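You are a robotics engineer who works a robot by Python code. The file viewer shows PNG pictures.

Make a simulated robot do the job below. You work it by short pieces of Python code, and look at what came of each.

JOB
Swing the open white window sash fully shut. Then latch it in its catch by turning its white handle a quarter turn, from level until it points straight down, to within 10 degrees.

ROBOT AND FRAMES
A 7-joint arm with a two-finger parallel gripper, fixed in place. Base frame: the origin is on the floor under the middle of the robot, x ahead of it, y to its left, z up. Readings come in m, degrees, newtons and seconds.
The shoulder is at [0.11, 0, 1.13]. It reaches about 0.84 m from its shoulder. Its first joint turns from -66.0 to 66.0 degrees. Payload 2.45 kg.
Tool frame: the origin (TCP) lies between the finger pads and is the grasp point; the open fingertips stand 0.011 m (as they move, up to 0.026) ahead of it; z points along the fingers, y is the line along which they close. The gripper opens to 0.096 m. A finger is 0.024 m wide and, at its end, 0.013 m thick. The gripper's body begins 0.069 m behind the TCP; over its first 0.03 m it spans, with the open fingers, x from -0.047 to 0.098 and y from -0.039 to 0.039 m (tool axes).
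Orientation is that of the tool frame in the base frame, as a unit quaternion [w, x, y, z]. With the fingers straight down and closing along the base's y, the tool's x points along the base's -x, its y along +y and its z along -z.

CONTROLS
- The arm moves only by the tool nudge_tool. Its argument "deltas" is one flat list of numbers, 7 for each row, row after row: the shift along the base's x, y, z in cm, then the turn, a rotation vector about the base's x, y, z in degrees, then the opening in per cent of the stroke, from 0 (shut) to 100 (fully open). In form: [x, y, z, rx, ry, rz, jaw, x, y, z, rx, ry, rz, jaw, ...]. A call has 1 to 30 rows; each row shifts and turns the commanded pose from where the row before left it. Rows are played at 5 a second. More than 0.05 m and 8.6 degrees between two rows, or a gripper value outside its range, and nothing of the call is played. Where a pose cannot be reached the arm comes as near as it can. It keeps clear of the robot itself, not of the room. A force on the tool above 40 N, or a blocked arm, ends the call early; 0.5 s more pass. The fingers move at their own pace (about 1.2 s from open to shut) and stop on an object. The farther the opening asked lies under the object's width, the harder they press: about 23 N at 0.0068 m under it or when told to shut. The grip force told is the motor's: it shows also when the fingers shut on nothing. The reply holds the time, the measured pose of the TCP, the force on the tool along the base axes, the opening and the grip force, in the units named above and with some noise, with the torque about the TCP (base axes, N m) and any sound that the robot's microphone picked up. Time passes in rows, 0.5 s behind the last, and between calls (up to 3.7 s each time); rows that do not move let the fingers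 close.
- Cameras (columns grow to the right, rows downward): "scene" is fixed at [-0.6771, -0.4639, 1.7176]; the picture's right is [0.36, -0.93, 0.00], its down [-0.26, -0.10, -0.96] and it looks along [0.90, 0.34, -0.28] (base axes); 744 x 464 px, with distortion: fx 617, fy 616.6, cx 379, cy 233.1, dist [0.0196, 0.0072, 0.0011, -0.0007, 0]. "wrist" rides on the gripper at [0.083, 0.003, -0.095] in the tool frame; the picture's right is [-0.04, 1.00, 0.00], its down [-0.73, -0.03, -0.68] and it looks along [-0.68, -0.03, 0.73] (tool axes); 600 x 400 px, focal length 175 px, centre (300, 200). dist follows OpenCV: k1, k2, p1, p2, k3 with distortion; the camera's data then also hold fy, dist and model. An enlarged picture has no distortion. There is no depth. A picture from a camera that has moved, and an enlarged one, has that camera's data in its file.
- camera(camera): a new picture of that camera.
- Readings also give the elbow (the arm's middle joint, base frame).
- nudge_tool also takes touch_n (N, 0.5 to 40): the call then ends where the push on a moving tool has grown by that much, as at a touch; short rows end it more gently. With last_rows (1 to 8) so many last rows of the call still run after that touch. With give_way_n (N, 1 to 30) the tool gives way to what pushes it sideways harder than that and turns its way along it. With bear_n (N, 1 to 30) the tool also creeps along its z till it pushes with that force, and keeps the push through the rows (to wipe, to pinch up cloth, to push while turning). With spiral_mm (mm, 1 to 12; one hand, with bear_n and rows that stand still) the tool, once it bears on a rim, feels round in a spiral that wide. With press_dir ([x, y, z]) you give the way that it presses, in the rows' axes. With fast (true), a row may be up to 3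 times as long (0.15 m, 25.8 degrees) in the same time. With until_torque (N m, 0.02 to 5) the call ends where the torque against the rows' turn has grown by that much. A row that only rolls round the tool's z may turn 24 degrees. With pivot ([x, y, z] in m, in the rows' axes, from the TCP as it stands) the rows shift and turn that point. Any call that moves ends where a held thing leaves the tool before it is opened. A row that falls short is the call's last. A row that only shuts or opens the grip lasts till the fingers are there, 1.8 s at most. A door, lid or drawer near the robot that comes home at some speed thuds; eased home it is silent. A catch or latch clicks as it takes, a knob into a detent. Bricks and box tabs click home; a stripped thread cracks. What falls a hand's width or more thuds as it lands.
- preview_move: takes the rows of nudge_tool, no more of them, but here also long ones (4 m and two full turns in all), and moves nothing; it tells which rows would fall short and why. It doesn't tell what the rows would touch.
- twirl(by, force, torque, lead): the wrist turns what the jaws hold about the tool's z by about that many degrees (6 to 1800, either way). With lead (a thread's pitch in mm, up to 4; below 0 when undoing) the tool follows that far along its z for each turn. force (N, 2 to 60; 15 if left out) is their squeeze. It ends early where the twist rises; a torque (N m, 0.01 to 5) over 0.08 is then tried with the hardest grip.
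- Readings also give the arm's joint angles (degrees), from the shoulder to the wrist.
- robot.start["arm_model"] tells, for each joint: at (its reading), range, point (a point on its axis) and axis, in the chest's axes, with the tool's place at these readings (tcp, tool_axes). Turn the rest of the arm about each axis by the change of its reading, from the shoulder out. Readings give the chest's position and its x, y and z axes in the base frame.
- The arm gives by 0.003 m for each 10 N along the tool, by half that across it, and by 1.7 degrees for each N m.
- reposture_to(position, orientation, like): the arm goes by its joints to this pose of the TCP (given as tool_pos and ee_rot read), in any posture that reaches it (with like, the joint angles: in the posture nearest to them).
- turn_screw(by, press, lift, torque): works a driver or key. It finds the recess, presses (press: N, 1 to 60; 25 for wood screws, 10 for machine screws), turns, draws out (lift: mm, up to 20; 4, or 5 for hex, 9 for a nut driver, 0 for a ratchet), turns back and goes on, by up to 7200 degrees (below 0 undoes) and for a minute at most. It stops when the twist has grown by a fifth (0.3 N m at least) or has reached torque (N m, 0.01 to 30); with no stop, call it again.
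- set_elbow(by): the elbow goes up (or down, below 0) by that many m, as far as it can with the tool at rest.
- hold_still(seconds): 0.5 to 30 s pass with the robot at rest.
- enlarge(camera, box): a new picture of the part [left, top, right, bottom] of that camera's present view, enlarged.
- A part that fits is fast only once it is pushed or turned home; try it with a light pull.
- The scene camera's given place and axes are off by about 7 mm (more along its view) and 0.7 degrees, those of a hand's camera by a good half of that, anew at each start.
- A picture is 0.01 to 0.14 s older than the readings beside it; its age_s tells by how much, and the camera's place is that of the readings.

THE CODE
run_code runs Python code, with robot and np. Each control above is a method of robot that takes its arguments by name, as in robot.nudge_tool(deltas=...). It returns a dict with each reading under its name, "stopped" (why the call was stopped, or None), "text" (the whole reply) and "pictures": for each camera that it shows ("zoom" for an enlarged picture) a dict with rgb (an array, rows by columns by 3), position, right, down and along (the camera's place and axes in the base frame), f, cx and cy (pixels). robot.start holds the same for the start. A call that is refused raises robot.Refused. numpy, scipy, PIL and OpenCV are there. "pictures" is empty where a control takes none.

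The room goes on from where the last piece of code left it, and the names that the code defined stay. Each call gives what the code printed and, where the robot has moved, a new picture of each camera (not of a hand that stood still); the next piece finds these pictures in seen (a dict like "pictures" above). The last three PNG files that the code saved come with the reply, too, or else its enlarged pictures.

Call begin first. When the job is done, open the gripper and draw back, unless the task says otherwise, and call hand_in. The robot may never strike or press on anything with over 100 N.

Request:
begin()

```text
The code runs in /workdir/runs/start0.
time_s: 0.0
tool_pos: [0.5715, -0.0055, 1.2135]
ee_rot: [-0.001, 0.0, 1.0, 0.0]
contact_force: [0.1, -0.7, -0.3]
torque: [0.01, -0.01, -0.03]
grip_width: 0.096
finger_force: 0.1
joint angles: [0.4, 25.3, -0.3, 66.1, 0.1, 88.6, -0.7]
elbow: [0.2728, -0.001, 1.4118]
chest position: [0.109, 0.0009, 1.13]
chest axes: [[1.0, 0.0, 0.0], [0.0, 1.0, 0.0], [0.0, 0.0, 1.0]]
at 0 s; pictures: scene, wrist
```

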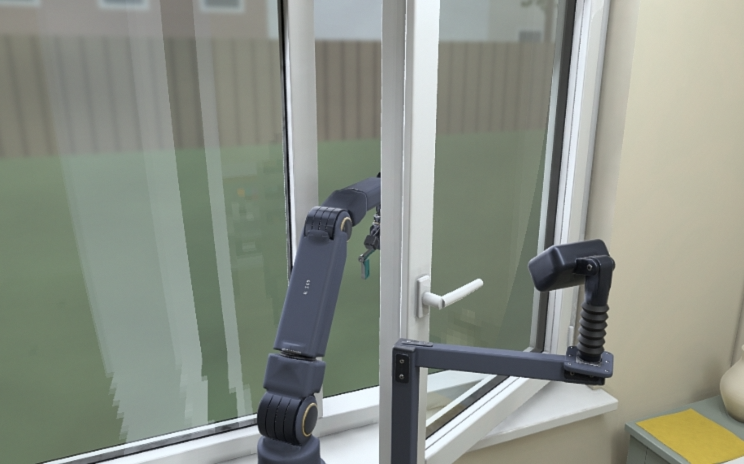

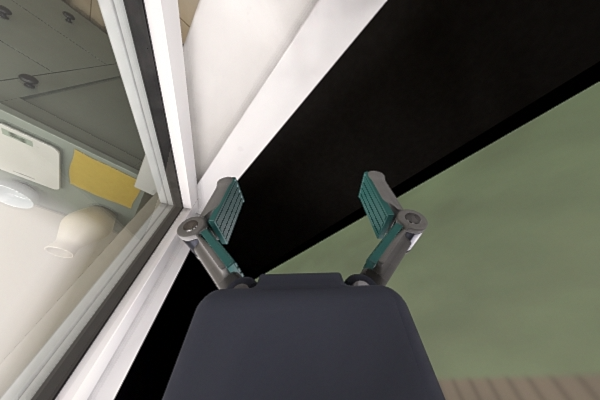

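```python
import pprint
s=robot.start
for k,v in s.items():
    if k!='pictures': print(k, ':', v)
for c,p in s['pictures'].items():
    print(c,{k:(v if k!='rgb' else v.shape) for k,v in p.items()})
from PIL import Image
r=robot.enlarge(camera='scene', box=[330,180,530,380]); Image.fromarray(r['pictures']['zoom']['rgb']).save('a.png')
print({k:(v if k!='rgb' else v.shape) for k,v in r['pictures']['zoom'].items()})
r=robot.enlarge(camera='scene', box=[400,240,744,464]); Image.fromarray(r['pictures']['zoom']['rgb']).save('b.png')
r=robot.enlarge(camera='scene', box=[200,0,650,280]); Image.fromarray(r['pictures']['zoom']['rgb']).save('c.png')
```

```text
stopped : None
text : time_s: 0.0
tool_pos: [0.5715, -0.0055, 1.2135]
ee_rot: [-0.001, 0.0, 1.0, 0.0]
contact_force: [0.1, -0.7, -0.3]
torque: [0.01, -0.01, -0.03]
grip_width: 0.096
finger_force: 0.1
joint angles: [0.4, 25.3, -0.3, 66.1, 0.1, 88.6, -0.7]
elbow: [0.2728, -0.001, 1.4118]
chest position: [0.109, 0.0009, 1.13]
chest axes: [[1.0, 0.0, 0.0], [0.0, 1.0, 0.0], [0.0, 0.0, 1.0]]
time_s : 0.0
tool_pos : [0.5715, -0.0055, 1.2135]
ee_rot : [-0.001, 0.0, 1.0, 0.0]
contact_force : [0.1, -0.7, -0.3]
torque : [0.01, -0.01, -0.03]
grip_width : 0.096
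finger_force : 0.1
joint angles : [0.4, 25.3, -0.3, 66.1, 0.1, 88.6, -0.7]
elbow : [0.2728, -0.001, 1.4118]
chest position : [0.109, 0.0009, 1.13]
chest axes : [[1.0, 0.0, 0.0], [0.0, 1.0, 0.0], [0.0, 0.0, 1.0]]
arm_model : {'at': [0.45, 25.26, -0.25, 66.11, 0.1, 88.63, -0.68], 'range': [[-64.0, 64.0], [-84.0, 118.0], [-147.0, 147.0], [2.0, 147.0], [-164.0, 164.0], [-115.0, 115.0], [-172.0, 172.0]], 'point': [[0.0, 0.0, -0.116], [0.0, 0.0, 0.0], [0.0413, -0.0003, 0.0875], [0.1627, -0.0014, 0.2797], [0.2585, -0.0025, 0.3052], [0.4608, -0.0049, 0.3004], [0.4608, -0.0049, 0.2354]], 'axis': [[0.0, 0.0, -1.0], [0.0078, 1.0, 0.0], [0.4266, -0.0033, 0.9044], [0.0118, 0.9999, -0.0019], [0.9996, -0.0118, -0.0238], [0.0118, 0.9999, -0.0001], [0.0001, -0.0001, -1.0]], 'slides': [False, False, False, False, False, False, False], 'tcp': [0.4609, -0.0049, 0.0838], 'tool_axes': [[-1.0, -0.0001, -0.0001], [-0.0001, 1.0, -0.0001], [0.0001, -0.0001, -1.0]]}
scene {'position': array([-0.6771, -0.4639,  1.7176]), 'right': array([ 0.3578, -0.9338,  0.    ]), 'down': array([-0.2569, -0.0984, -0.9614]), 'along': array([ 0.8978,  0.344 , -0.2751]), 'f': 617.0, 'cx': 379.0, 'cy': 233.1, 'fy': 616.6, 'dist': array([ 0.0196,  0.0072,  0.0011, -0.0007,  0.    ]), 'model': 'radial', 'age_s': 0.038, 'rgb': (464, 744, 3)}
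wrist {'position': array([ 4.8780e-01, -1.0000e-03,  1.3081e+00]), 'right': array([ 4.030e-02,  9.992e-01, -2.000e-04]), 'down': array([ 0.7328, -0.0294,  0.6798]), 'along': array([ 0.6792, -0.0275, -0.7334]), 'f': 174.9, 'cx': 300.0, 'cy': 200.0, 'age_s': 0.032, 'rgb': (400, 600, 3)}
{'position': array([-0.6771, -0.4639,  1.7176]), 'right': array([ 0.3578, -0.9338,  0.    ]), 'down': array([-0.2569, -0.0984, -0.9614]), 'along': array([ 0.8978,  0.344 , -0.2751]), 'f': 1425.9, 'cx': 254.1, 'cy': 122.6, 'age_s': 0.038, 'rgb': (462, 744, 3)}
at 0 s; pictures: a.png, b.png, c.png
```

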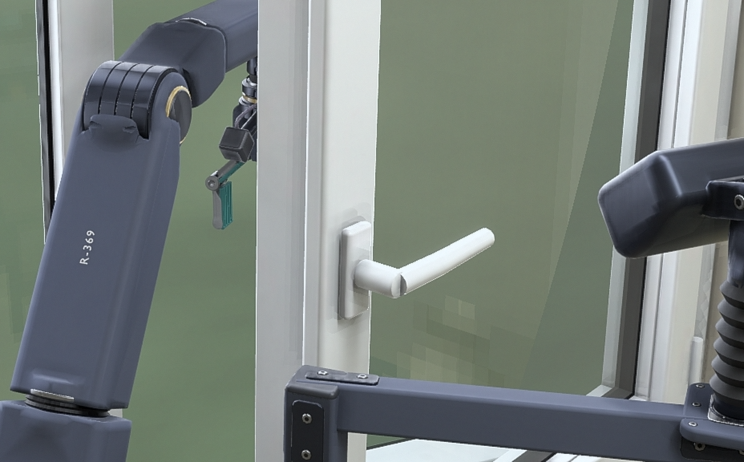

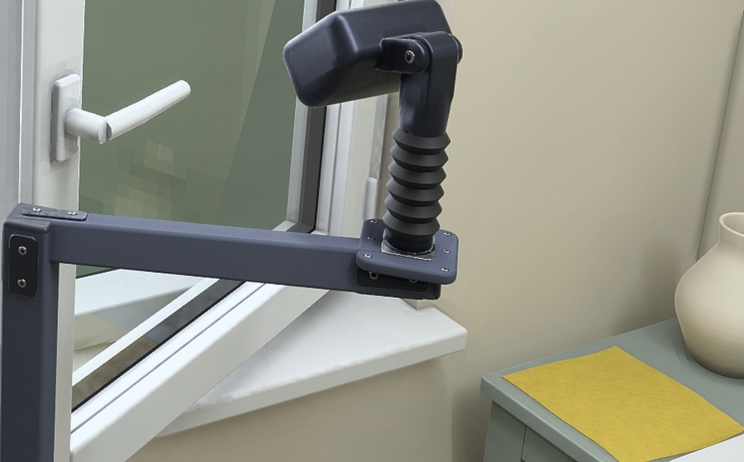

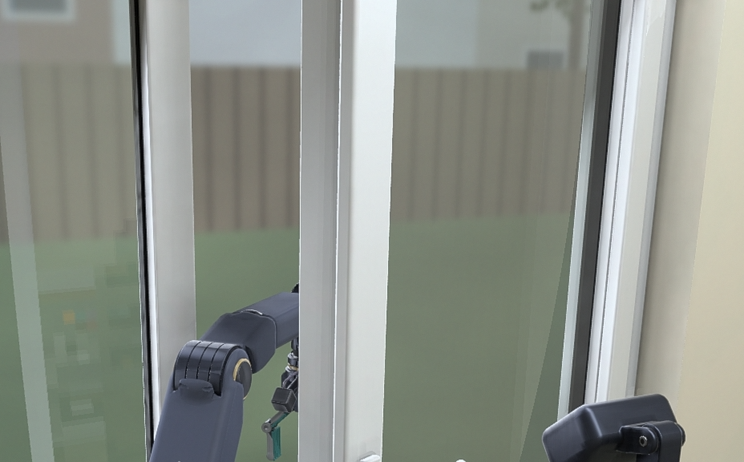

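```python
import numpy as np, cv2
from scipy.spatial.transform import Rotation as Rot
from scipy.optimize import least_squares
np.set_printoptions(precision=4, suppress=True, linewidth=160)
AM=robot.start['arm_model']; CH=np.array(robot.start['chest position'])
Q0=np.array(AM['at']); PT=np.array(AM['point']); AX=np.array(AM['axis']); AX/=np.linalg.norm(AX,axis=1)[:,None]
RNG=np.array(AM['range']); TCP0=np.array(AM['tcp']); R0=np.array(AM['tool_axes']).T
def fk(q,all=False):
    R=np.eye(3); t=np.zeros(3); Ts=[]
    for i in range(7):
        Ri=Rot.from_rotvec(AX[i]*np.radians(q[i]-Q0[i])).as_matrix()
        ti=PT[i]-Ri@PT[i]
        t=R@ti+t; R=R@Ri; Ts.append((R.copy(),t.copy()))
    p=R@TCP0+t+CH; Rt=R@R0
    if all:
        pts=[Ts[i][0]@PT[i]+Ts[i][1]+CH for i in range(7)]
        return p,Rt,np.array(pts)
    return p,Rt
def q2R(q): return Rot.from_quat([q[1],q[2],q[3],q[0]]).as_matrix()
def R2q(R):
    x=Rot.from_matrix(R).as_quat(); return [float(x[3]),float(x[0]),float(x[1]),float(x[2])]
def ray(cam,u,v):
    x=(u-cam['cx'])/cam['f']; y=(v-cam['cy'])/cam.get('fy',cam['f'])
    if 'dist' in cam and cam['dist'] is not None:
        K=np.array([[cam['f'],0,cam['cx']],[0,cam.get('fy',cam['f']),cam['cy']],[0,0,1.]])
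        x,y=cv2.undistortPoints(np.array([[[u,v]]],float),K,np.array(cam['dist'],float))[0,0]
    d=np.array(cam['along'])+x*np.array(cam['right'])+y*np.array(cam['down'])
    return np.array(cam['position']),d/np.linalg.norm(d)
def proj(cam,P):
    d=np.atleast_2d(P)-cam['position']
    z=d@cam['along']; x=d@cam['right']/z; y=d@cam['down']/z
    if 'dist' in cam and cam['dist'] is not None:
        k1,k2,p1,p2,k3=cam['dist']; r2=x*x+y*y; f=1+k1*r2+k2*r2**2+k3*r2**3
        x,y=x*f+2*p1*x*y+p2*(r2+2*x*x), y*f+p1*(r2+2*y*y)+2*p2*x*y
    return np.stack([cam['cx']+cam['f']*x,cam['cy']+cam.get('fy',cam['f'])*y],-1).squeeze()
def tri(obs):
    A=np.zeros((3,3)); b=np.zeros(3); rs=[]
    for cam,u,v in obs:
        o,d=ray(cam,u,v); M=np.eye(3)-np.outer(d,d); A+=M; b+=M@o; rs.append((o,M))
    P=np.linalg.solve(A,b)
    return P,[round(float(np.linalg.norm(M@(P-o))),4) for o,M in rs]
def atz(cam,u,v,z):
    o,d=ray(cam,u,v); return o+d*(z-o[2])/d[2]
S0=robot.start['pictures']['scene']; W0=robot.start['pictures']['wrist']
print(fk(Q0,True))
print(proj(S0,fk(Q0,True)[2]), proj(S0,fk(Q0)[0]))
Z={}
def zoom(name,cam,box):
    r=robot.enlarge(camera=cam, box=box); Z[name]=r['pictures']['zoom']; Image.fromarray(Z[name]['rgb']).save(name+'.png'); return Z[name]
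zoom('w1','wrist',[100,120,280,300])
zoom('s1','scene',[480,300,660,464])
zoom('s2','scene',[230,320,470,464])
```

```text
(array([ 0.5699, -0.004 ,  1.2138]), array([[-1.    , -0.0001,  0.0001],
       [-0.0001,  1.    , -0.0001],
       [-0.0001, -0.0001, -1.    ]]), array([[ 0.109 ,  0.0009,  1.014 ],
       [ 0.109 ,  0.0009,  1.13  ],
       [ 0.1503,  0.0006,  1.2175],
       [ 0.2717, -0.0005,  1.4097],
       [ 0.3675, -0.0016,  1.4352],
       [ 0.5698, -0.004 ,  1.4304],
       [ 0.5698, -0.004 ,  1.3654]]))
[[289.493  484.0544]
 [286.8971 424.2138]
 [297.1346 365.3056]
 [326.4885 236.8585]
 [348.5616 210.8697]
 [386.5862 192.4433]
 [386.4893 220.9993]] [386.2837 284.8155]
at 0 s; pictures: w1.png, s1.png, s2.png
```

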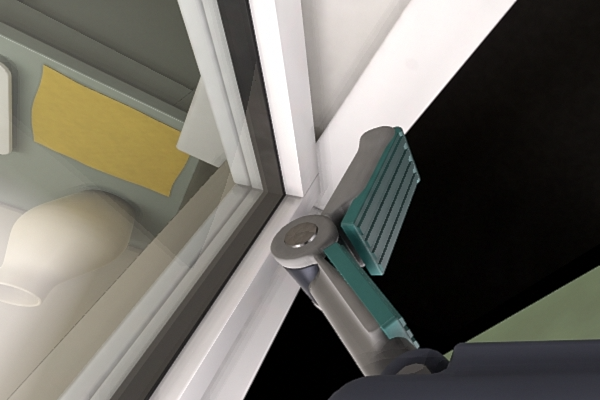

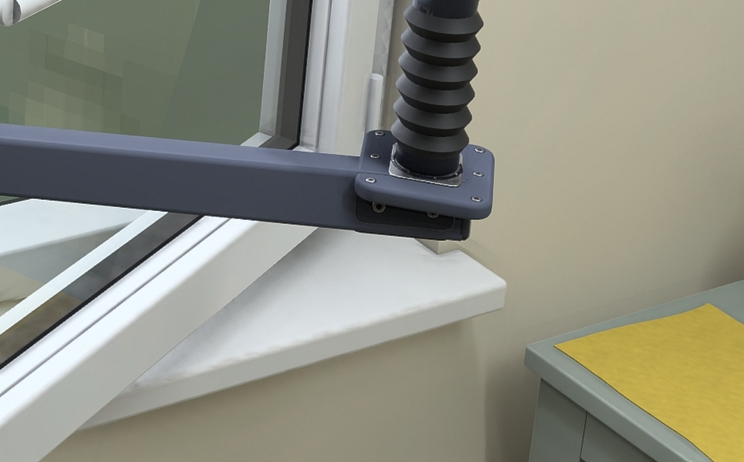

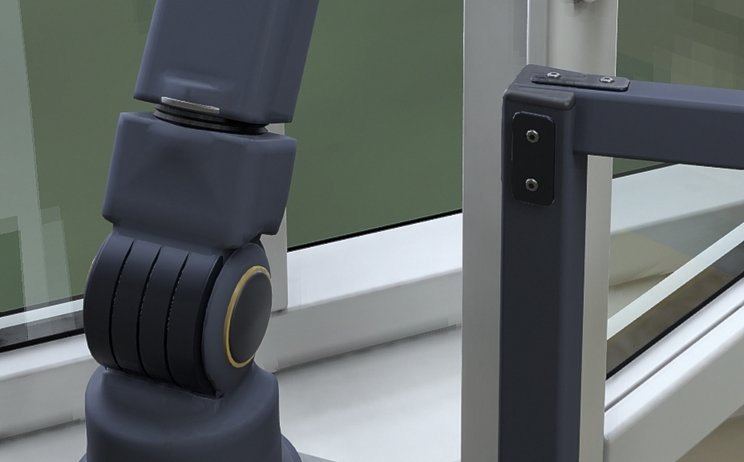

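```python
LAST={}
def show(r):
    LAST.update(r)
    print('t',r['time_s'],'pos',r['tool_pos'],'q',r['ee_rot'],'F',r['contact_force'],'T',r['torque'],'w',r['grip_width'],'ff',r['finger_force'],'\n  J',r['joint angles'],'elbow',r['elbow'],'stopped',r['stopped'])
    ex=[l for l in r['text'].split('\n') if not any(l.startswith(k) for k in ['time_s','tool_pos','ee_rot','contact_force','torque','grip_width','finger_force','joint angles','elbow','chest'])]
    if ex: print('  ',ex)
P={}
def snap(name,cam='wrist'):
    r=robot.camera(camera=cam); P[name]=r['pictures'][cam]; Image.fromarray(P[name]['rgb']).save(name+'.png'); return P[name]
r=robot.nudge_tool(deltas=[0,0,0,0,0,-7.5,100]*10); show(r); snap('p1')
r=robot.nudge_tool(deltas=[0,0,0,0,0,-7.5,100]*9); show(r); snap('p2')
```

```text
t 2.5 pos [0.5712, -0.0055, 1.2135] q [-0.001, 0.61, 0.792, 0.0] F [0.1, 0.1, -0.7] T [0.01, -0.01, -0.03] w 0.096 ff 0.0 
  J [-7.7, 25.7, -13.4, 66.0, 5.8, 89.0, 70.6] elbow [0.2742, 0.0179, 1.4081] stopped None
   ["joints allow a turn about the tool's z of: [110.0, -260.0]"]
t 4.8 pos [0.5717, -0.0055, 1.2135] q [-0.001, 0.947, 0.321, 0.0] F [0.4, -0.6, -0.6] T [0.06, 0.01, 0.0] w 0.096 ff 0.0 
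  J [-14.9, 26.9, -25.5, 65.9, 11.4, 89.5, 134.4] elbow [0.2778, 0.0319, 1.4032] stopped None
   ["joints allow a turn about the tool's z of: [40.0, -330.0]"]
at 5 s; pictures: scene, wrist, p1.png, p2.png
```

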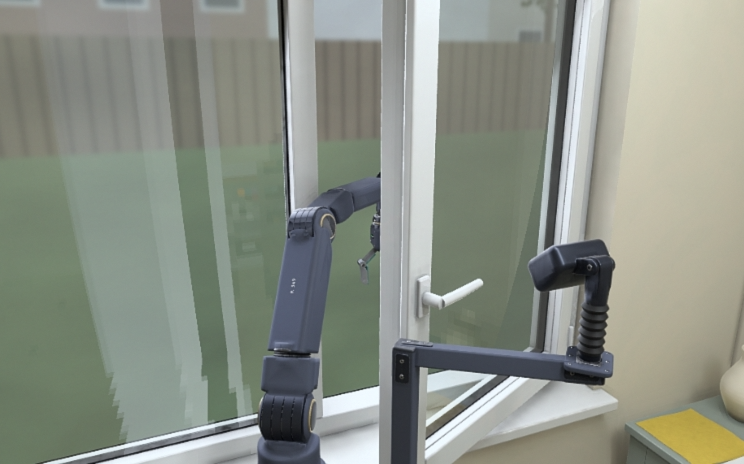

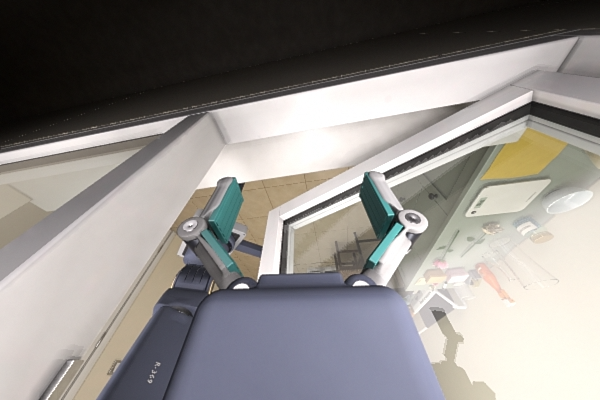

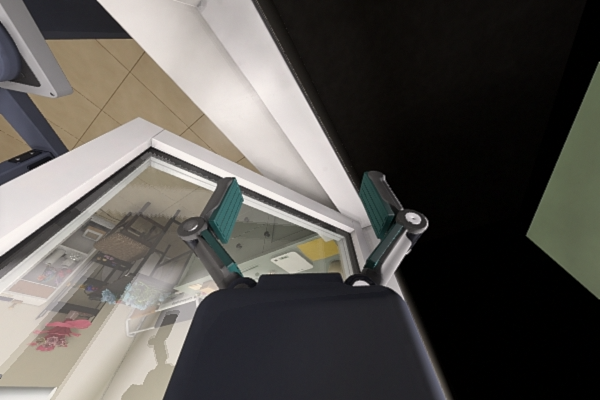

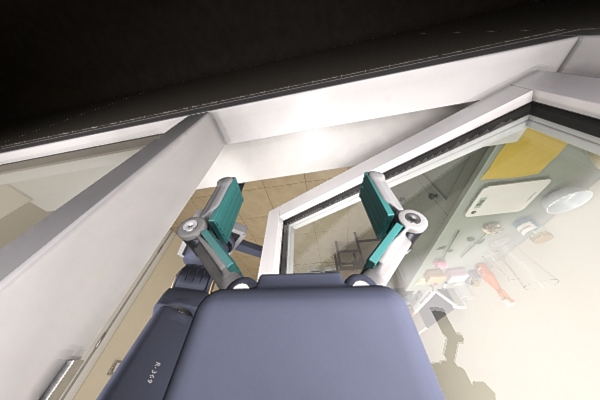

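```python
print('sash free outer bottom corner', tri([(P['p1'],139,117),(P['p2'],270,210)]))
print('sash glass outer corner (free)', tri([(P['p1'],152,141),(P['p2'],283,221)]))
print('sash glass outer corner (hinge)', tri([(P['p1'],354,231),(P['p2'],532,103),(W0,184.5,208)]))
print('frame corner at mullion', tri([(P['p1'],200,6),(P['p2'],227,144)]))
zoom('w2','wrist',[150,80,390,280])
zoom('w3','wrist',[0,280,180,400])
zoom('w4','wrist',[420,10,600,160])
```

```text
sash free outer bottom corner (array([ 0.2544, -0.1108,  0.9251]), [0.0046, 0.0046])
sash glass outer corner (free) (array([ 0.3056, -0.1299,  0.9884]), [0.0027, 0.0027])
sash glass outer corner (hinge) (array([ 0.7956, -0.3059,  0.9919]), [0.0071, 0.0038, 0.0039])
frame corner at mullion (array([0.4074, 0.0773, 0.9445]), [0.0007, 0.0007])
at 5 s; pictures: w2.png, w3.png, w4.png
```

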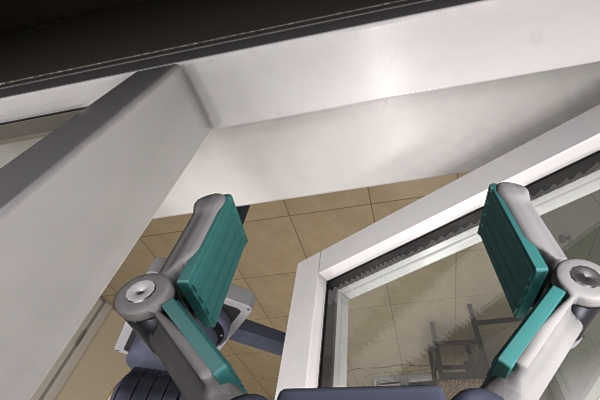

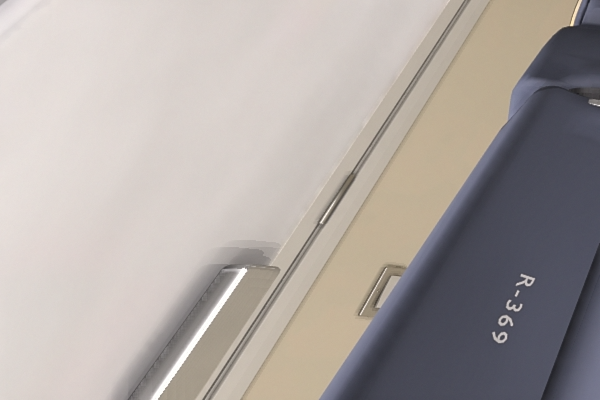

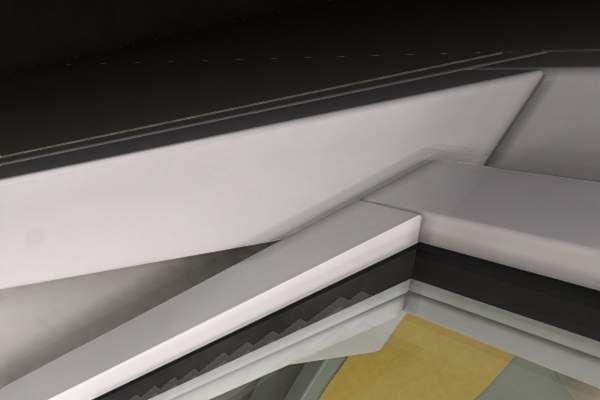

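```python
r=robot.nudge_tool(deltas=[0,0,0,0,0,7.5,100]*19); show(r)
r=robot.nudge_tool(deltas=[0,0,0,0,0,0,0]); show(r)
def ik(p,R,q0,w=1e-3,qref=None):
    qref=np.array(q0 if qref is None else qref,float)
    def f(q):
        pp,RR=fk(q)
        return np.r_[(pp-p),0.2*Rot.from_matrix(RR@R.T).as_rotvec(),w*np.radians(q-qref)]
    s=least_squares(f,np.clip(q0,RNG[:,0]+1e-3,RNG[:,1]-1e-3),bounds=(RNG[:,0],RNG[:,1]),x_scale=50)
    e=f(s.x); return s.x,np.linalg.norm(e[:3]),np.degrees(np.linalg.norm(e[3:6])/0.2)
q=np.array(LAST['joint angles']); p0=np.array(LAST['tool_pos']); Rc=q2R(LAST['ee_rot'])
for i in range(13):
    a=i/12
    p=p0+(np.array([0.55,-0.015,1.62])-p0)*a; R=Rot.from_rotvec([0,-np.radians(90)*a,0]).as_matrix()@Rc
    q,e1,e2=ik(p,R,q); print(np.round(q,1),round(e1,4),round(e2,1),fk(q,True)[2][3],fk(q,True)[2][5])
for i in range(1,7):
    p=np.array([0.55-0.06*i,-0.015,1.62])
    q,e1,e2=ik(p,R,q); print(np.round(q,1),round(e1,4),round(e2,1),fk(q,True)[2][3],fk(q,True)[2][5])
print(robot.preview_move(deltas=[-2,-1,40,0,-90,0,0, -35,0,0,0,0,0,0])['text'])
```

```text
t 9.1 pos [0.5716, -0.0057, 1.2133] q [0.001, -0.001, 1.0, 0.0] F [-0.2, 0.0, -0.1] T [-0.01, 0.04, 0.0] w 0.096 ff 0.1 
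  J [0.6, 25.3, -0.1, 66.1, 0.0, 88.6, -0.7] elbow [0.2688, -0.0026, 1.4103] stopped None
   ["joints allow a turn about the tool's z of: [190.0, -180.0]"]
t 10.8 pos [0.5716, -0.0057, 1.2133] q [0.001, -0.001, 1.0, 0.0] F [0.9, 0.6, 0.0] T [0.01, -0.03, 0.0] w 0.0002 ff 14.5 
  J [0.6, 25.3, -0.1, 66.1, 0.0, 88.6, -0.8] elbow [0.2688, -0.0026, 1.4103] stopped None
   ['mean force: [-0.09, 0.05, -0.16]', "joints allow a turn about the tool's z of: [190.0, -180.0]"]
[ 0.7 25.5 -0.1 65.8  0.1 88.6 -1. ] 0.0 0.0 [ 0.273  -0.0013  1.4089] [ 0.5711 -0.0057  1.4299]
[ 0.9 19.9 -0.1 68.1  0.2 84.4 -1.1] 0.0 0.0 [ 0.2447 -0.0013  1.4238] [ 0.541  -0.0065  1.4619]
[ 1.  14.7 -0.2 69.9  0.4 80.2 -1.3] 0.0 0.0 [ 0.2179 -0.0012  1.4347] [ 0.5114 -0.0073  1.4902]
[ 1.2 10.1 -0.2 71.2  0.6 76.1 -1.5] 0.0 0.0 [ 0.193  -0.001   1.4425] [ 0.4828 -0.008   1.5149]
[ 1.4  6.  -0.3 72.1  0.9 71.8 -1.8] 0.0 0.0 [ 0.1703 -0.0007  1.4477] [ 0.4557 -0.0088  1.5362]
[ 1.5  2.4 -0.4 72.7  1.3 67.3 -2.1] 0.0 0.0 [ 0.1501 -0.0004  1.451 ] [ 0.4303 -0.0096  1.5543]
[ 1.6 -0.8 -0.5 73.1  1.7 62.6 -2.4] 0.0 0.0 [ 0.1324 -0.      1.4527] [ 0.4073 -0.0104  1.5694]
[ 1.7 -3.5 -0.7 73.3  2.2 57.6 -2.8] 0.0 0.0 [0.1173 0.0003 1.4535] [ 0.3868 -0.0111  1.582 ]
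[ 1.7 -5.6 -0.9 73.3  2.8 52.3 -3.3] 0.0 0.0 [0.105  0.0006 1.4536] [ 0.3694 -0.0119  1.5923]
[ 1.7 -7.3 -1.2 73.1  3.6 46.7 -3.8] 0.0 0.0 [0.0955 0.0007 1.4533] [ 0.3551 -0.0127  1.6007]
[ 1.5 -8.5 -1.5 72.6  4.4 40.9 -4.4] 0.0 0.0 [0.089  0.0007 1.453 ] [ 0.3442 -0.0135  1.6078]
[ 1.2 -9.  -1.9 71.8  5.4 34.8 -5.3] 0.0 0.0 [0.0857 0.0004 1.4527] [ 0.337  -0.0142  1.6139]
[ 0.7 -9.  -2.5 70.4  6.7 28.6 -6.4] 0.0 0.0 [ 0.0859 -0.      1.4528] [ 0.3334 -0.015   1.6195]
[  1.  -18.7  -2.4  78.1   6.4  30.7  -6.4] 0.0 0.0 [0.0319 0.001  1.4443] [ 0.2734 -0.015   1.6195]
[  1.3 -27.6  -2.4  83.2   6.1  34.5  -6.3] 0.0 0.0 [-0.0158  0.0026  1.4285] [ 0.2134 -0.015   1.6195]
[  1.7 -35.7  -2.6  86.    5.9  39.9  -6.1] 0.0 0.0 [-0.0567  0.0045  1.4079] [ 0.1534 -0.015   1.6195]
[  2.  -43.   -2.9  86.5   5.6  46.6  -6. ] 0.0 0.0 [-0.0904  0.0063  1.3848] [ 0.0934 -0.015   1.6195]
[  2.2 -49.1  -3.3  84.8   5.3  54.5  -5.7] 0.0 0.0 [-0.1165  0.0078  1.362 ] [ 0.0334 -0.015   1.6195]
[  2.2 -54.   -3.8  80.9   5.   63.2  -5.5] 0.0 0.0 [-0.1353  0.0086  1.3421] [-0.0266 -0.015   1.6195]
every row is in reach
at 11 s; pictures: scene, wrist
```

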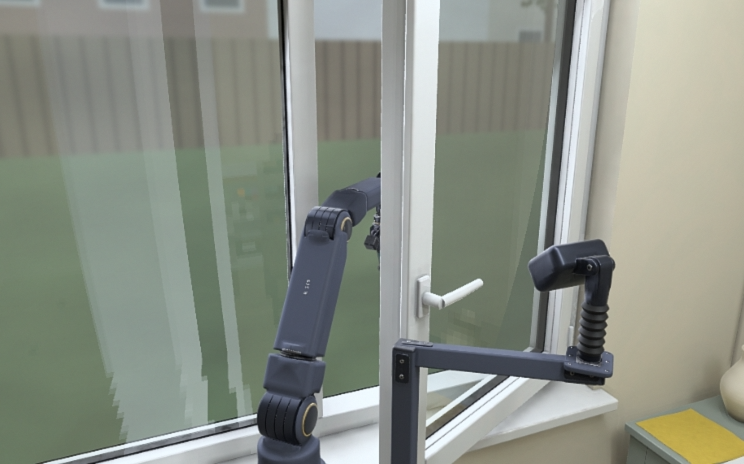

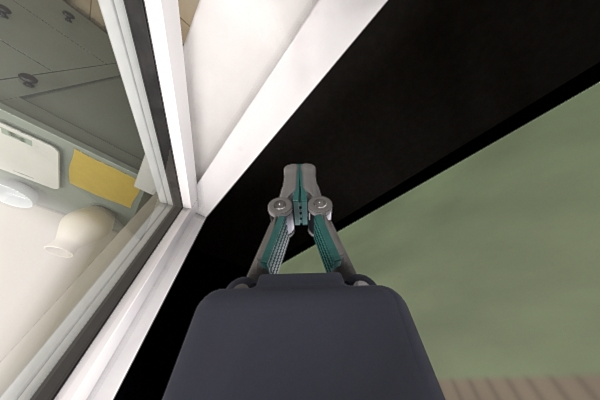

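```python
def cur(): return np.array(LAST['tool_pos']), q2R(LAST['ee_rot'])
def rows_to(p0,R0_,p,R,jaw,step=0.025,ang=5.0,n=None):
    dp=np.array(p)-p0; rv=np.degrees(Rot.from_matrix(R@R0_.T).as_rotvec())
    if n is None: n=int(max(1,np.ceil(np.linalg.norm(dp)/step),np.ceil(np.linalg.norm(rv)/ang)))
    return [float(x) for x in list(dp*100/n)+list(rv/n)+[jaw]]*n
def move(p,R=None,jaw=0,step=0.025,ang=5.0,**kw):
    p0,Rc=cur(); R=Rc if R is None else R
    d=rows_to(p0,Rc,p,R,jaw,step,ang)
    assert len(d)<=210, len(d)//7
    r=robot.nudge_tool(deltas=d,**kw); show(r); return r
def Rzx(z,x):
    z=np.array(z,float); z/=np.linalg.norm(z); x=np.array(x,float); x=x-z*(x@z); x/=np.linalg.norm(x)
    return np.stack([x,np.cross(z,x),z],1)
move([0.52,-0.012,1.55],Rzx([1,0,-0.3],[0,0,-1]),0)
if LAST['stopped'] is None:
    snap('p3')
    move([0.30,-0.012,1.60],Rzx([1,0,-0.3],[0,0,-1]),0)
    snap('p4')
```

```text
t 14.3 pos [0.5196, -0.011, 1.5489] q [0.596, -0.001, 0.803, 0.0] F [-0.1, 0.2, -1.2] T [0.0, 0.03, -0.01] w 0.0002 ff 13.8 
  J [1.1, -13.5, -1.5, 75.8, 3.4, 44.6, -3.6] elbow [0.0619, 0.002, 1.4511] stopped None
   ["joints allow a turn about the tool's z of: [190.0, -190.0]"]
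t 16.8 pos [0.3004, -0.0112, 1.6006] q [0.597, 0.003, 0.802, -0.003] F [-0.2, -0.3, 0.5] T [-0.02, -0.01, 0.02] w 0.0002 ff 14.0 
  J [1.7, -36.5, -2.0, 72.4, 2.6, 70.8, -2.9] elbow [-0.0591, 0.0057, 1.4077] stopped None
   ["joints allow a turn about the tool's z of: [200.0, -200.0]"]
at 17 s; pictures: scene, wrist, p3.png, p4.png
```

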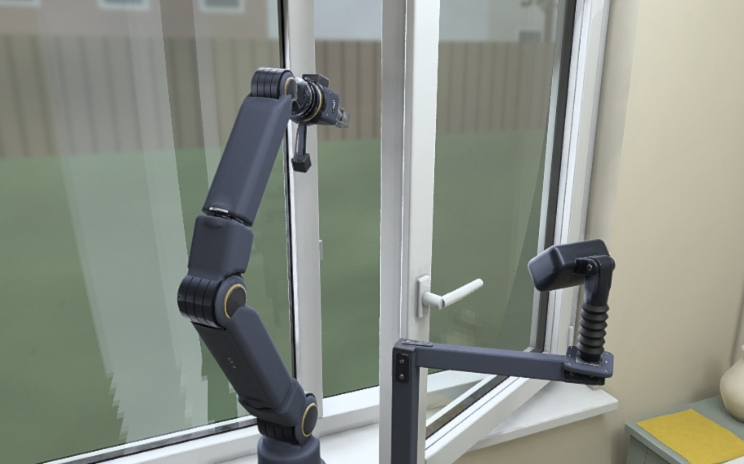

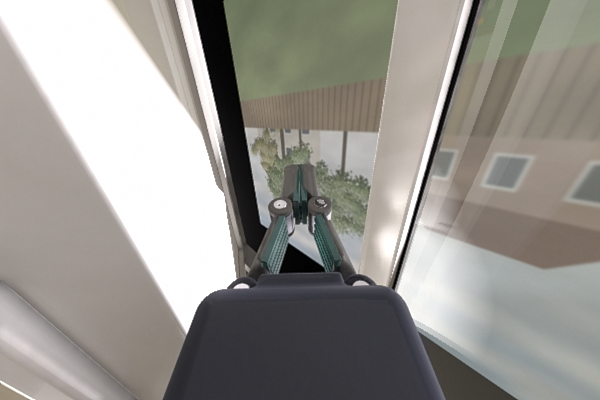

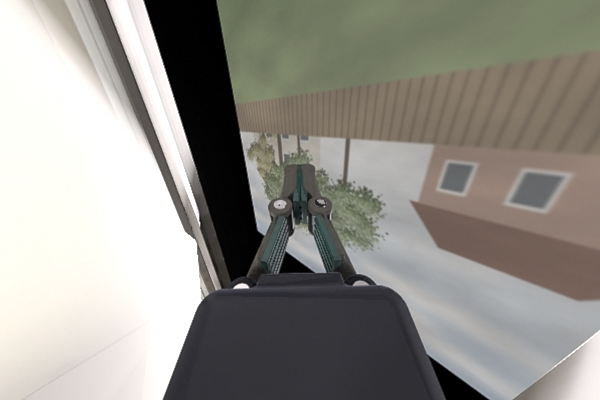

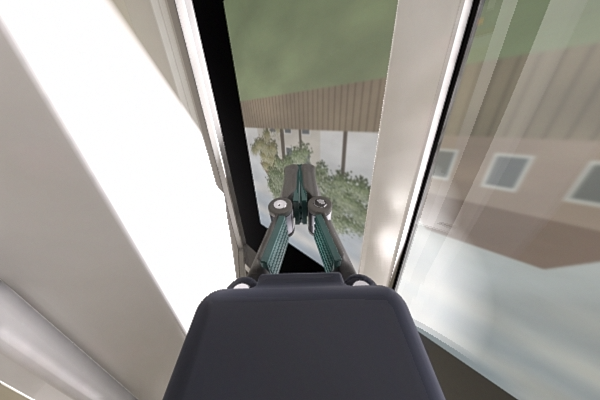

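```python
move([0.15,-0.02,1.64],Rzx([1,0,-0.2],[0,0,-1]),0)
p,R=cur()
R2=R@Rot.from_rotvec([0,0,np.radians(-160)]).as_matrix()
move(p,R2,0,ang=8)
snap('p5')
```

```text
t 18.6 pos [0.1504, -0.0218, 1.639] q [0.633, 0.0, 0.774, 0.001] F [-0.7, -0.3, -0.5] T [-0.01, 0.0, -0.02] w 0.0002 ff 14.5 
  J [-0.3, -42.9, -4.8, 53.5, 2.6, 90.8, -3.7] elbow [-0.0899, -0.0036, 1.387] stopped None
   ["joints allow a turn about the tool's z of: [200.0, -190.0]"]
t 23.0 pos [0.1497, -0.0212, 1.6406] q [-0.11, 0.763, -0.137, 0.622] F [-0.1, -0.8, 0.0] T [-0.01, 0.01, -0.02] w 0.0002 ff 13.7 
  J [-28.2, -40.8, 14.8, 52.4, -35.9, 97.6, -144.2] elbow [-0.0608, -0.0827, 1.3917] stopped None
   ["joints allow a turn about the tool's z of: [360.0, -30.0]"]
at 23 s; pictures: scene, wrist, p5.png
```

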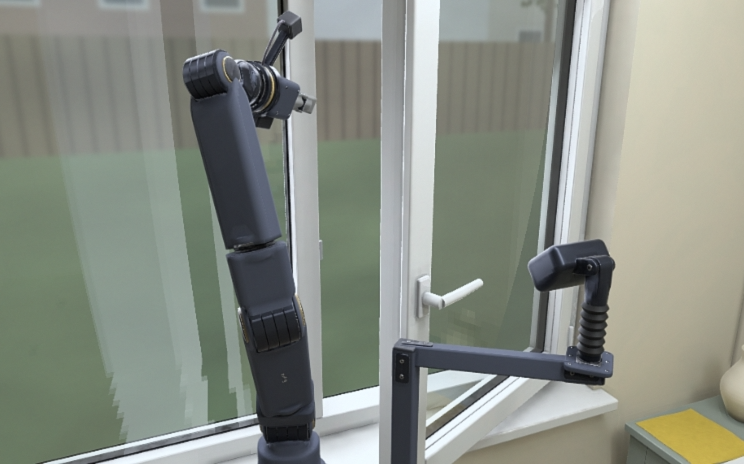

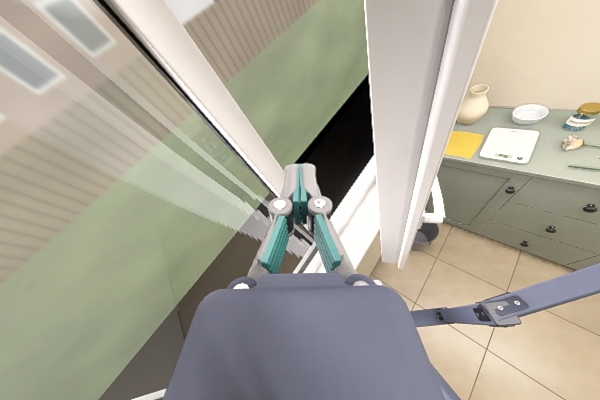

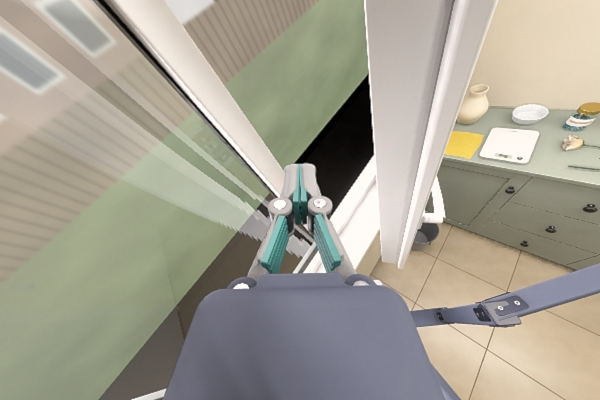

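```python
zoom('w5','wrist',[370,160,490,280])
zoom('w6','wrist',[400,240,600,373])
zoom('s3','scene',[375,250,500,375])
def track(q,p,R,n=30,W=None):
    q=np.array(q,float); p0,R0_=fk(q); rv=Rot.from_matrix(R@R0_.T).as_rotvec(); out=[]
    W=np.ones(7) if W is None else np.array(W)
    for i in range(1,n+1):
        pi=p0+(p-p0)*i/n; Ri=Rot.from_rotvec(rv*i/n).as_matrix()@R0_
        for _ in range(3):
            pp,RR=fk(q); e=np.r_[pi-pp,Rot.from_matrix(Ri@RR.T).as_rotvec()]
            J=jac(q); q=q+np.degrees(W*(J.T@np.linalg.solve((J*W)@J.T+1e-6*np.eye(6),e)))
        out.append(q.copy())
    return np.array(out)
def jac(q):
    R=np.eye(3); t=np.zeros(3); ax=[]; pt=[]
    for i in range(7):
        ax.append(R@AX[i]); pt.append(R@PT[i]+t)
        Ri=Rot.from_rotvec(AX[i]*np.radians(q[i]-Q0[i])).as_matrix(); t=R@(PT[i]-Ri@PT[i])+t; R=R@Ri
    p=R@TCP0+t
    return np.array([np.r_[np.cross(a,p-b),a] for a,b in zip(ax,pt)]).T
print(track([-0.3,-42.9,-4.8,53.5,2.6,90.8,-3.7],*cur())[-1], LAST['joint angles'])
```

```text
[ -28.4149  -40.6258   14.698    52.4839  -36.171    97.3985 -144.2578] [-28.2, -40.8, 14.8, 52.4, -35.9, 97.6, -144.2]
at 23 s; pictures: w5.png, w6.png, s3.png
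```

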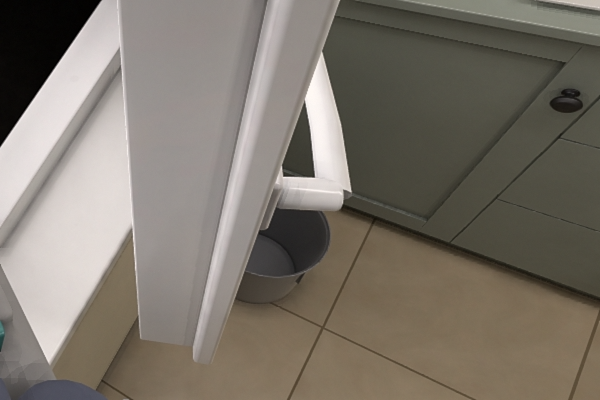

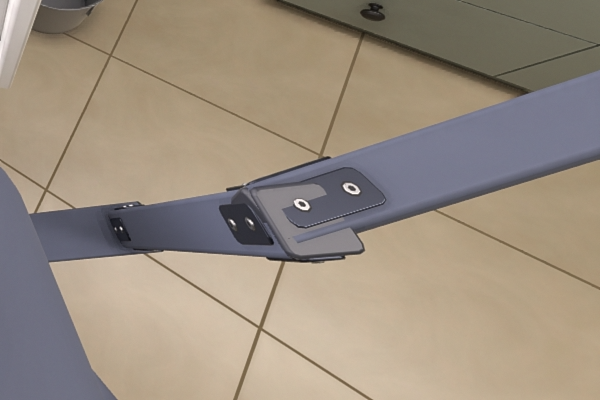

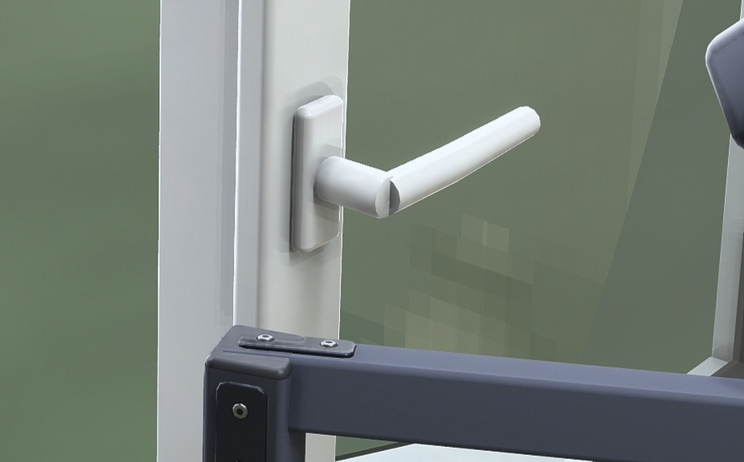

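```python
print('bolt1',tri([(Z['s3'],265,338),(Z['w6'],301,205)]))
print('bolt2',tri([(Z['s3'],329,342),(Z['w6'],351,188)]))
print('neck end',tri([(Z['s3'],388,196),(Z['w5'],343,196)]))
print('neck base',tri([(Z['s3'],328,180),(Z['w5'],277,193)]))
print('sash outer bottom corner',tri([(P['p1'],139,117),(P['p2'],270,210),(Z['w5'],140,339)]))
for nm,(u,v) in dict(outer=(140,339),mid=(192,346),fl0=(193,360),fl1=(211,364)).items(): print(nm,atz(Z['w5'],u,v,0.925))
# frame's bottom rail inner top edge
for cam,u,v in [(P['p2'],227,144),(Z['w2'],213,128),(Z['w2'],600,62),(Z['w4'],0,287),(Z['w4'],280,241),(P['p1'],200,6),(W0,325,0)]:
    print(atz(cam,u,v,0.9445))
print('outer top edge of rail')
for cam,u,v in [(Z['w2'],178,65),(Z['w4'],0,179),(Z['w4'],542,71),(W0,387,0),(W0,205,217),(P['p1'],252,0),(P['p1'],357,192)]:
    print(atz(cam,u,v,0.9445))
def vline(obs):
    A=[];b=[]
    for cam,u,v in obs:
        o,d=ray(cam,u,v); n=np.array([-d[1],d[0]]); n/=np.linalg.norm(n); A.append(n); b.append(n@o[:2])
    x=np.linalg.lstsq(np.array(A),np.array(b),rcond=None)[0]; return x,np.array(A)@x-b
print('outer edge',vline([(Z['s3'],160,200),(Z['w5'],119,0),(Z['w5'],139,330),(P['p4'],0,5),(P['p4'],185,335),(P['p1'],0,186),(P['p2'],258,272)]))
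print('mullion inner edge',vline([(Z['w3'],282,255),(Z['w3'],455,0),(P['p5'],150,42),(P['p4'],430,170)][:2]+[(Z['s2'],280,200)]))
print('hinge',ray(Z['s1'],376,100))
```

```text
bolt1 (array([ 0.0731, -0.2197,  1.3342]), [0.001, 0.001])
bolt2 (array([ 0.078 , -0.2432,  1.3343]), [0.0013, 0.0013])
neck end (array([ 0.2308, -0.2232,  1.3307]), [0.0025, 0.0025])
neck base (array([ 0.2429, -0.192 ,  1.3293]), [0.0025, 0.0025])
sash outer bottom corner (array([ 0.2637, -0.1063,  0.9355]), [0.0047, 0.0047, 0.0003])
outer [ 0.2665 -0.1072  0.925 ]
mid [ 0.2482 -0.1603  0.925 ]
fl0 [ 0.2329 -0.1556  0.925 ]
fl1 [ 0.2254 -0.1723  0.925 ]
[0.4077 0.0779 0.9445]
[0.4071 0.0789 0.9445]
[ 0.6878 -0.2036  0.9445]
[ 0.63   -0.1426  0.9445]
[ 0.7618 -0.2771  0.9445]
[0.4071 0.0767 0.9445]
[0.451  0.0348 0.9445]
outer top edge of rail
[0.4507 0.1287 0.9445]
[ 0.6731 -0.0889  0.9445]
[ 0.8835 -0.3     0.9445]
[0.4544 0.1201 0.9445]
[ 0.8848 -0.3133  0.9445]
[0.4782 0.0982 0.9445]
[ 0.7693 -0.1909  0.9445]
outer edge (array([ 0.2622, -0.1062]), array([ 0.    ,  0.0007, -0.0005, -0.0005,  0.001 , -0.0028,  0.003 ]))
mullion inner edge (array([0.3856, 0.0777]), array([-0.,  0., -0.]))
hinge (array([-0.6771, -0.4639,  1.7176]), array([ 0.9117,  0.0354, -0.4093]))
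at 23 s; pictures: none, as the robot has not moved
```

```python
print('tip',atz(Z['s3'],533,119,1.331), 'head',atz(S0,590,358,1.34))
N=np.array([1,1,0])/2**.5; L0=np.array([1,-1,0])/2**.5; UP=np.array([0,0,1.])
HC=np.array([0.369,0.035,1.33])
def segd(a,b,c,d):
    s=np.linspace(0,1,12)[:,None]; A=a+(b-a)*s
    u=d-c; t=np.clip((A-c)@u/max(u@u,1e-9),0,1)[:,None]
    return np.linalg.norm(A-(c+t*u),axis=1).min()
MAST=[(np.array([0.07,-0.212,0.9]),np.array([0.07,-0.212,1.315]),0.026),(np.array([0.07,-0.212,1.315]),np.array([0.13,-0.49,1.315]),0.026),(np.array([0.15,-0.42,1.46]),np.array([0.13,-0.48,1.47]),0.07)]
def caps(q):
    p,R,J=fk(q,True)
    return dict(up=(J[1],J[3],0.052),f1=(J[3],J[4],0.048),f2=(J[4],J[5],0.042),hand=(J[5],p-0.10*R[:,2],0.045),cam=(p+R@[0.04,0,-0.13],p+R@[0.09,0,-0.1],0.022),fing=(p-0.07*R[:,2],p-0.04*R[:,2],0.03))
def clear(q,wall=0.325):
    C=caps(q)
    m=min((segd(a,b,c,d)-r-rr,k) for k,(a,b,r) in C.items() for c,d,rr in MAST)
    w=min((wall-max(a@N,b@N)-r,k) for k,(a,b,r) in C.items() if k!='fing')
    s=min((segd(*C[k][:2],*C['up'][:2])-C[k][2]-0.052,k) for k in ['hand','cam','fing'])
    return m,w,s
def marg(q): return np.minimum(q-RNG[:,0],RNG[:,1]-q).min()
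def grasp(al,be,sg,r=0.07,th=0,HC=HC):
    # al: wrist tilted up, be: wrist tilted toward lever tip
    z=N*np.cos(np.radians(al))-UP*np.sin(np.radians(al)); y=np.cross(z,L0)*sg
    z=z*np.cos(np.radians(be))-L0*np.sin(np.radians(be))
    R=np.stack([np.cross(y,z),y,z],1); T=Rot.from_rotvec(N*np.radians(th)).as_matrix()
    return HC+T@(L0*r),T@R
print(grasp(0,0,1,th=0),grasp(0,0,1,th=90))
rng=np.random.default_rng(0)
def sols(p,R,n=12):
    out=[]
    for i in range(n):
        q0=RNG[:,0]+(RNG[:,1]-RNG[:,0])*rng.uniform(0.1,0.9,7); q0[1]=rng.uniform(-70,30); q0[3]=rng.uniform(90,140)
        q,e1,e2=ik(p,R,q0,w=2e-4)
        if e1<1e-3 and e2<0.3: out.append(q)
    return out
import time; t0=time.time()
for al,be in [(0,0),(20,0),(40,0),(20,20),(20,-20),(40,-20),(0,-25)]:
  for th in (0,90):
    S=sols(*grasp(al,be,1,th=th),n=8)
    sc=[(min(marg(q)/300,*[c[0] for c in clear(q)]),q) for q in S]
    if sc:
        b=max(sc,key=lambda x:x[0]); print(al,be,th,len(S),round(b[0],3),np.round(b[1]),[(round(c[0],3),c[1]) for c in clear(b[1])])
    else: print(al,be,th,'none')
print(time.time()-t0)
```

```text
tip [ 0.3527 -0.2641  1.331 ] head [ 0.1021 -0.4593  1.34  ]
(array([ 0.4185, -0.0145,  1.33  ]), array([[ 0.7071,  0.    ,  0.7071],
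       [-0.7071,  0.    ,  0.7071],
       [ 0.    , -1.    ,  0.    ]])) (array([0.369, 0.035, 1.26 ]), array([[ 0.    , -0.7071,  0.7071],
       [-0.    ,  0.7071,  0.7071],
       [-1.    , -0.    , -0.    ]]))
0 0 0 7 0.051 [-10. -20. -46. 132.  82.  74. 152.] [(np.float64(0.085), 'f2'), (np.float64(0.094), 'hand'), (np.float64(0.158), 'hand')]
0 0 90 none
20 0 0 6 0.088 [  17.  -18.  -20.  120. -114.  -76.   -9.] [(np.float64(0.132), 'f2'), (np.float64(0.088), 'hand'), (np.float64(0.184), 'hand')]
20 0 90 5 0.0 [ -62.   12. -112.  140.   79.  115. -140.] [(np.float64(0.138), 'f2'), (np.float64(0.088), 'hand'), (np.float64(0.112), 'hand')]
40 0 0 6 0.071 [  38.  -16.    2.  107. -130.  -82.    5.] [(np.float64(0.138), 'up'), (np.float64(0.071), 'hand'), (np.float64(0.199), 'hand')]
40 0 90 3 0.007 [  33.    7.   -4.  127. -113. -113.   41.] [(np.float64(0.125), 'up'), (np.float64(0.071), 'hand'), (np.float64(0.132), 'hand')]
20 20 0 7 0.059 [ -12.   -5.  -51.  109. -116.  -97.  -12.] [(np.float64(0.124), 'up'), (np.float64(0.077), 'cam'), (np.float64(0.189), 'hand')]
20 20 90 1 0.0 [  39.    9.   -2.  146.  -96. -115.   27.] [(np.float64(0.119), 'up'), (np.float64(0.077), 'cam'), (np.float64(0.099), 'hand')]
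20 -20 0 7 0.056 [ -31.  -45.  -33.  130.   18.   25. -141.] [(np.float64(0.057), 'f1'), (np.float64(0.083), 'hand'), (np.float64(0.162), 'hand')]
20 -20 90 3 0.053 [  -1.  -16.  -34.  131.   61.   83. -117.] [(np.float64(0.111), 'f2'), (np.float64(0.083), 'hand'), (np.float64(0.153), 'hand')]
40 -20 0 5 0.066 [  26.  -29.   -0.  118. -137.  -57.   16.] [(np.float64(0.138), 'up'), (np.float64(0.066), 'hand'), (np.float64(0.188), 'hand')]
40 -20 90 7 0.046 [ -36.   -3.  -68.  120. -124. -101.   54.] [(np.float64(0.124), 'up'), (np.float64(0.066), 'hand'), (np.float64(0.155), 'hand')]
0 -25 0 8 0.009 [ 34. -32.  -4. 144. 102.  59. 154.] [(np.float64(0.12), 'f2'), (np.float64(0.085), 'hand'), (np.float64(0.117), 'hand')]
0 -25 90 6 0.029 [ -3. -34. -27. 138.  55.  56. -94.] [(np.float64(0.095), 'f2'), (np.float64(0.085), 'hand'), (np.float64(0.126), 'cam')]
15.886358499526978
at 23 s; pictures: none, as the robot has not moved
```

```python
def turnsim(q,al,be,sg,r=0.07,HC=HC,thmax=95):
    Q=[np.array(q)]
    for th in np.linspace(0,thmax,11)[1:]:
        Q.append(track(Q[-1],*grasp(al,be,sg,r,th,HC),n=2)[-1])
    return np.array(Q)
def manip(q): 
    J=jac(q).copy(); J[3:]*=0.2; return np.linalg.svd(J)[1][-1]
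def score(Q):
    return min(marg(q) for q in Q), min(min(c[0] for c in clear(q)) for q in Q[::2]), min(manip(q) for q in Q)
res=[]; t0=time.time()
for al,be in [(0,-20),(10,-20),(20,-20),(10,-30),(20,-30),(15,-12),(30,-20)]:
  for sg in (1,-1):
    S=sols(*grasp(al,be,sg),n=8)
    for q in S:
        Q=turnsim(q,al,be,sg); sc=score(Q); res.append((al,be,sg,sc,Q))
res.sort(key=lambda x:-min(x[3][0]/300,x[3][1]))
for al,be,sg,sc,Q in res[:25]: print(al,be,sg,np.round(sc,3),np.round(Q[0]),np.round(Q[-1]))
print(time.time()-t0)
```

```text
30 -20 -1 [17.933  0.072  0.076] [  4. -33. -16. 124.  43.  45.  16.] [  5.  -7. -31. 127.  61.  97.  59.]
30 -20 -1 [17.236  0.072  0.077] [  9. -32. -13. 124.  46.  47.  14.] [ 10.  -7. -26. 127.  61.  98.  59.]
30 -20 -1 [16.087  0.072  0.079] [ 18. -31.  -8. 124.  52.  51.   9.] [ 20.  -6. -17. 127.  61.  99.  58.]
30 -20 1 [14.973  0.076  0.084] [  29.  -31.   -3.  124. -123.  -56.    5.] [  31.   -6.   -7.  127. -118. -100.   58.]
20 -20 -1 [14.956  0.077  0.067] [-17. -40. -28. 130.  42.  31.  18.] [-16. -20. -46. 132.  59.  80.  70.]
20 -20 -1 [14.955  0.077  0.066] [  2. -35. -20. 130.  58.  42.   3.] [  6. -15. -30. 132.  62.  87.  65.]
20 -20 -1 [14.953  0.077  0.077] [ 26. -31.  -7. 130.  70.  54.  -5.] [ 29. -13. -10. 132.  65.  93.  63.]
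20 -20 1 [14.936  0.083  0.076] [  25.  -31.   -8.  130. -111.  -54.   -5.] [  28.  -13.  -11.  132. -115.  -93.   63.]
20 -20 1 [14.935  0.083  0.085] [  40.  -31.    1.  130. -106.  -62.   -8.] [  42.  -12.    1.  132. -114.  -96.   61.]
30 -20 1 [14.285  0.076  0.087] [  36.  -31.    1.  124. -120.  -60.    2.] [  37.   -6.   -1.  127. -118. -101.   57.]
20 -20 1 [13.433  0.068  0.07 ] [ -25.  -43.  -31.  130. -151.  -27.   29.] [ -30.  -26.  -54.  132. -126.  -72.   75.]
30 -20 1 [13.254  0.076  0.092] [  47.  -31.    7.  124. -116.  -65.   -1.] [  48.   -6.    9.  127. -118. -102.   57.]
20 -30 1 [12.625  0.076  0.074] [  46.  -38.    8.  134. -102.  -54.   -6.] [  50.  -15.   11.  127. -120.  -95.   67.]
20 -30 -1 [12.605  0.056  0.055] [ 15. -38.  -7. 134.  65.  34.   3.] [ 23. -15. -11. 127.  57.  88.  71.]
20 -30 -1 [12.605  0.056  0.055] [ -3. -40. -15. 134.  48.  24.  17.] [  6. -17. -25. 127.  54.  84.  74.]
20 -30 -1 [12.604  0.056  0.063] [-13. -42. -19. 134.  32.  20.  32.] [ -9. -20. -36. 127.  51.  79.  78.]
20 -30 -1 [12.604  0.056  0.074] [-21. -44. -22. 134.  12.  17.  51.] [-30. -28. -49. 127.  44.  70.  86.]
20 -30 -1 [12.604  0.056  0.072] [-19. -44. -22. 134.  17.  17.  46.] [-25. -25. -46. 127.  47.  73.  84.]
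10 -20 -1 [10.106  0.08   0.073] [ 25. -31. -11. 137.  84.  56. -16.] [ 28. -20. -11. 137.  67.  84.  68.]
10 -20 1 [10.087  0.078  0.049] [ -15.  -40.  -31.  136. -111.  -31.   -8.] [  -3.  -25.  -34.  137. -118.  -72.   74.]
10 -20 1 [10.086  0.087  0.067] [ 15. -32. -16. 136. -99. -50. -16.] [  20.  -21.  -18.  137. -114.  -81.   70.]
20 -20 -1 [14.957  0.032  0.078] [-32. -46. -33. 130.  16.  25.  41.] [-41. -35. -58. 132.  48.  64.  82.]
15 -12 -1 [8.413 0.03  0.071] [-35. -46. -41. 130.  35.  30.  19.] [-35. -34. -58. 139.  59.  62.  72.]
15 -12 -1 [8.409 0.089 0.088] [ 26. -26. -12. 130.  75.  66. -13.] [ 27. -14. -14. 139.  71.  92.  58.]
15 -12 -1 [8.409 0.089 0.095] [ 39. -25.  -4. 130.  78.  71. -14.] [ 40. -13.  -4. 139.  72.  95.  58.]
24.447752714157104
at 23 s; pictures: none, as the robot has not moved
```

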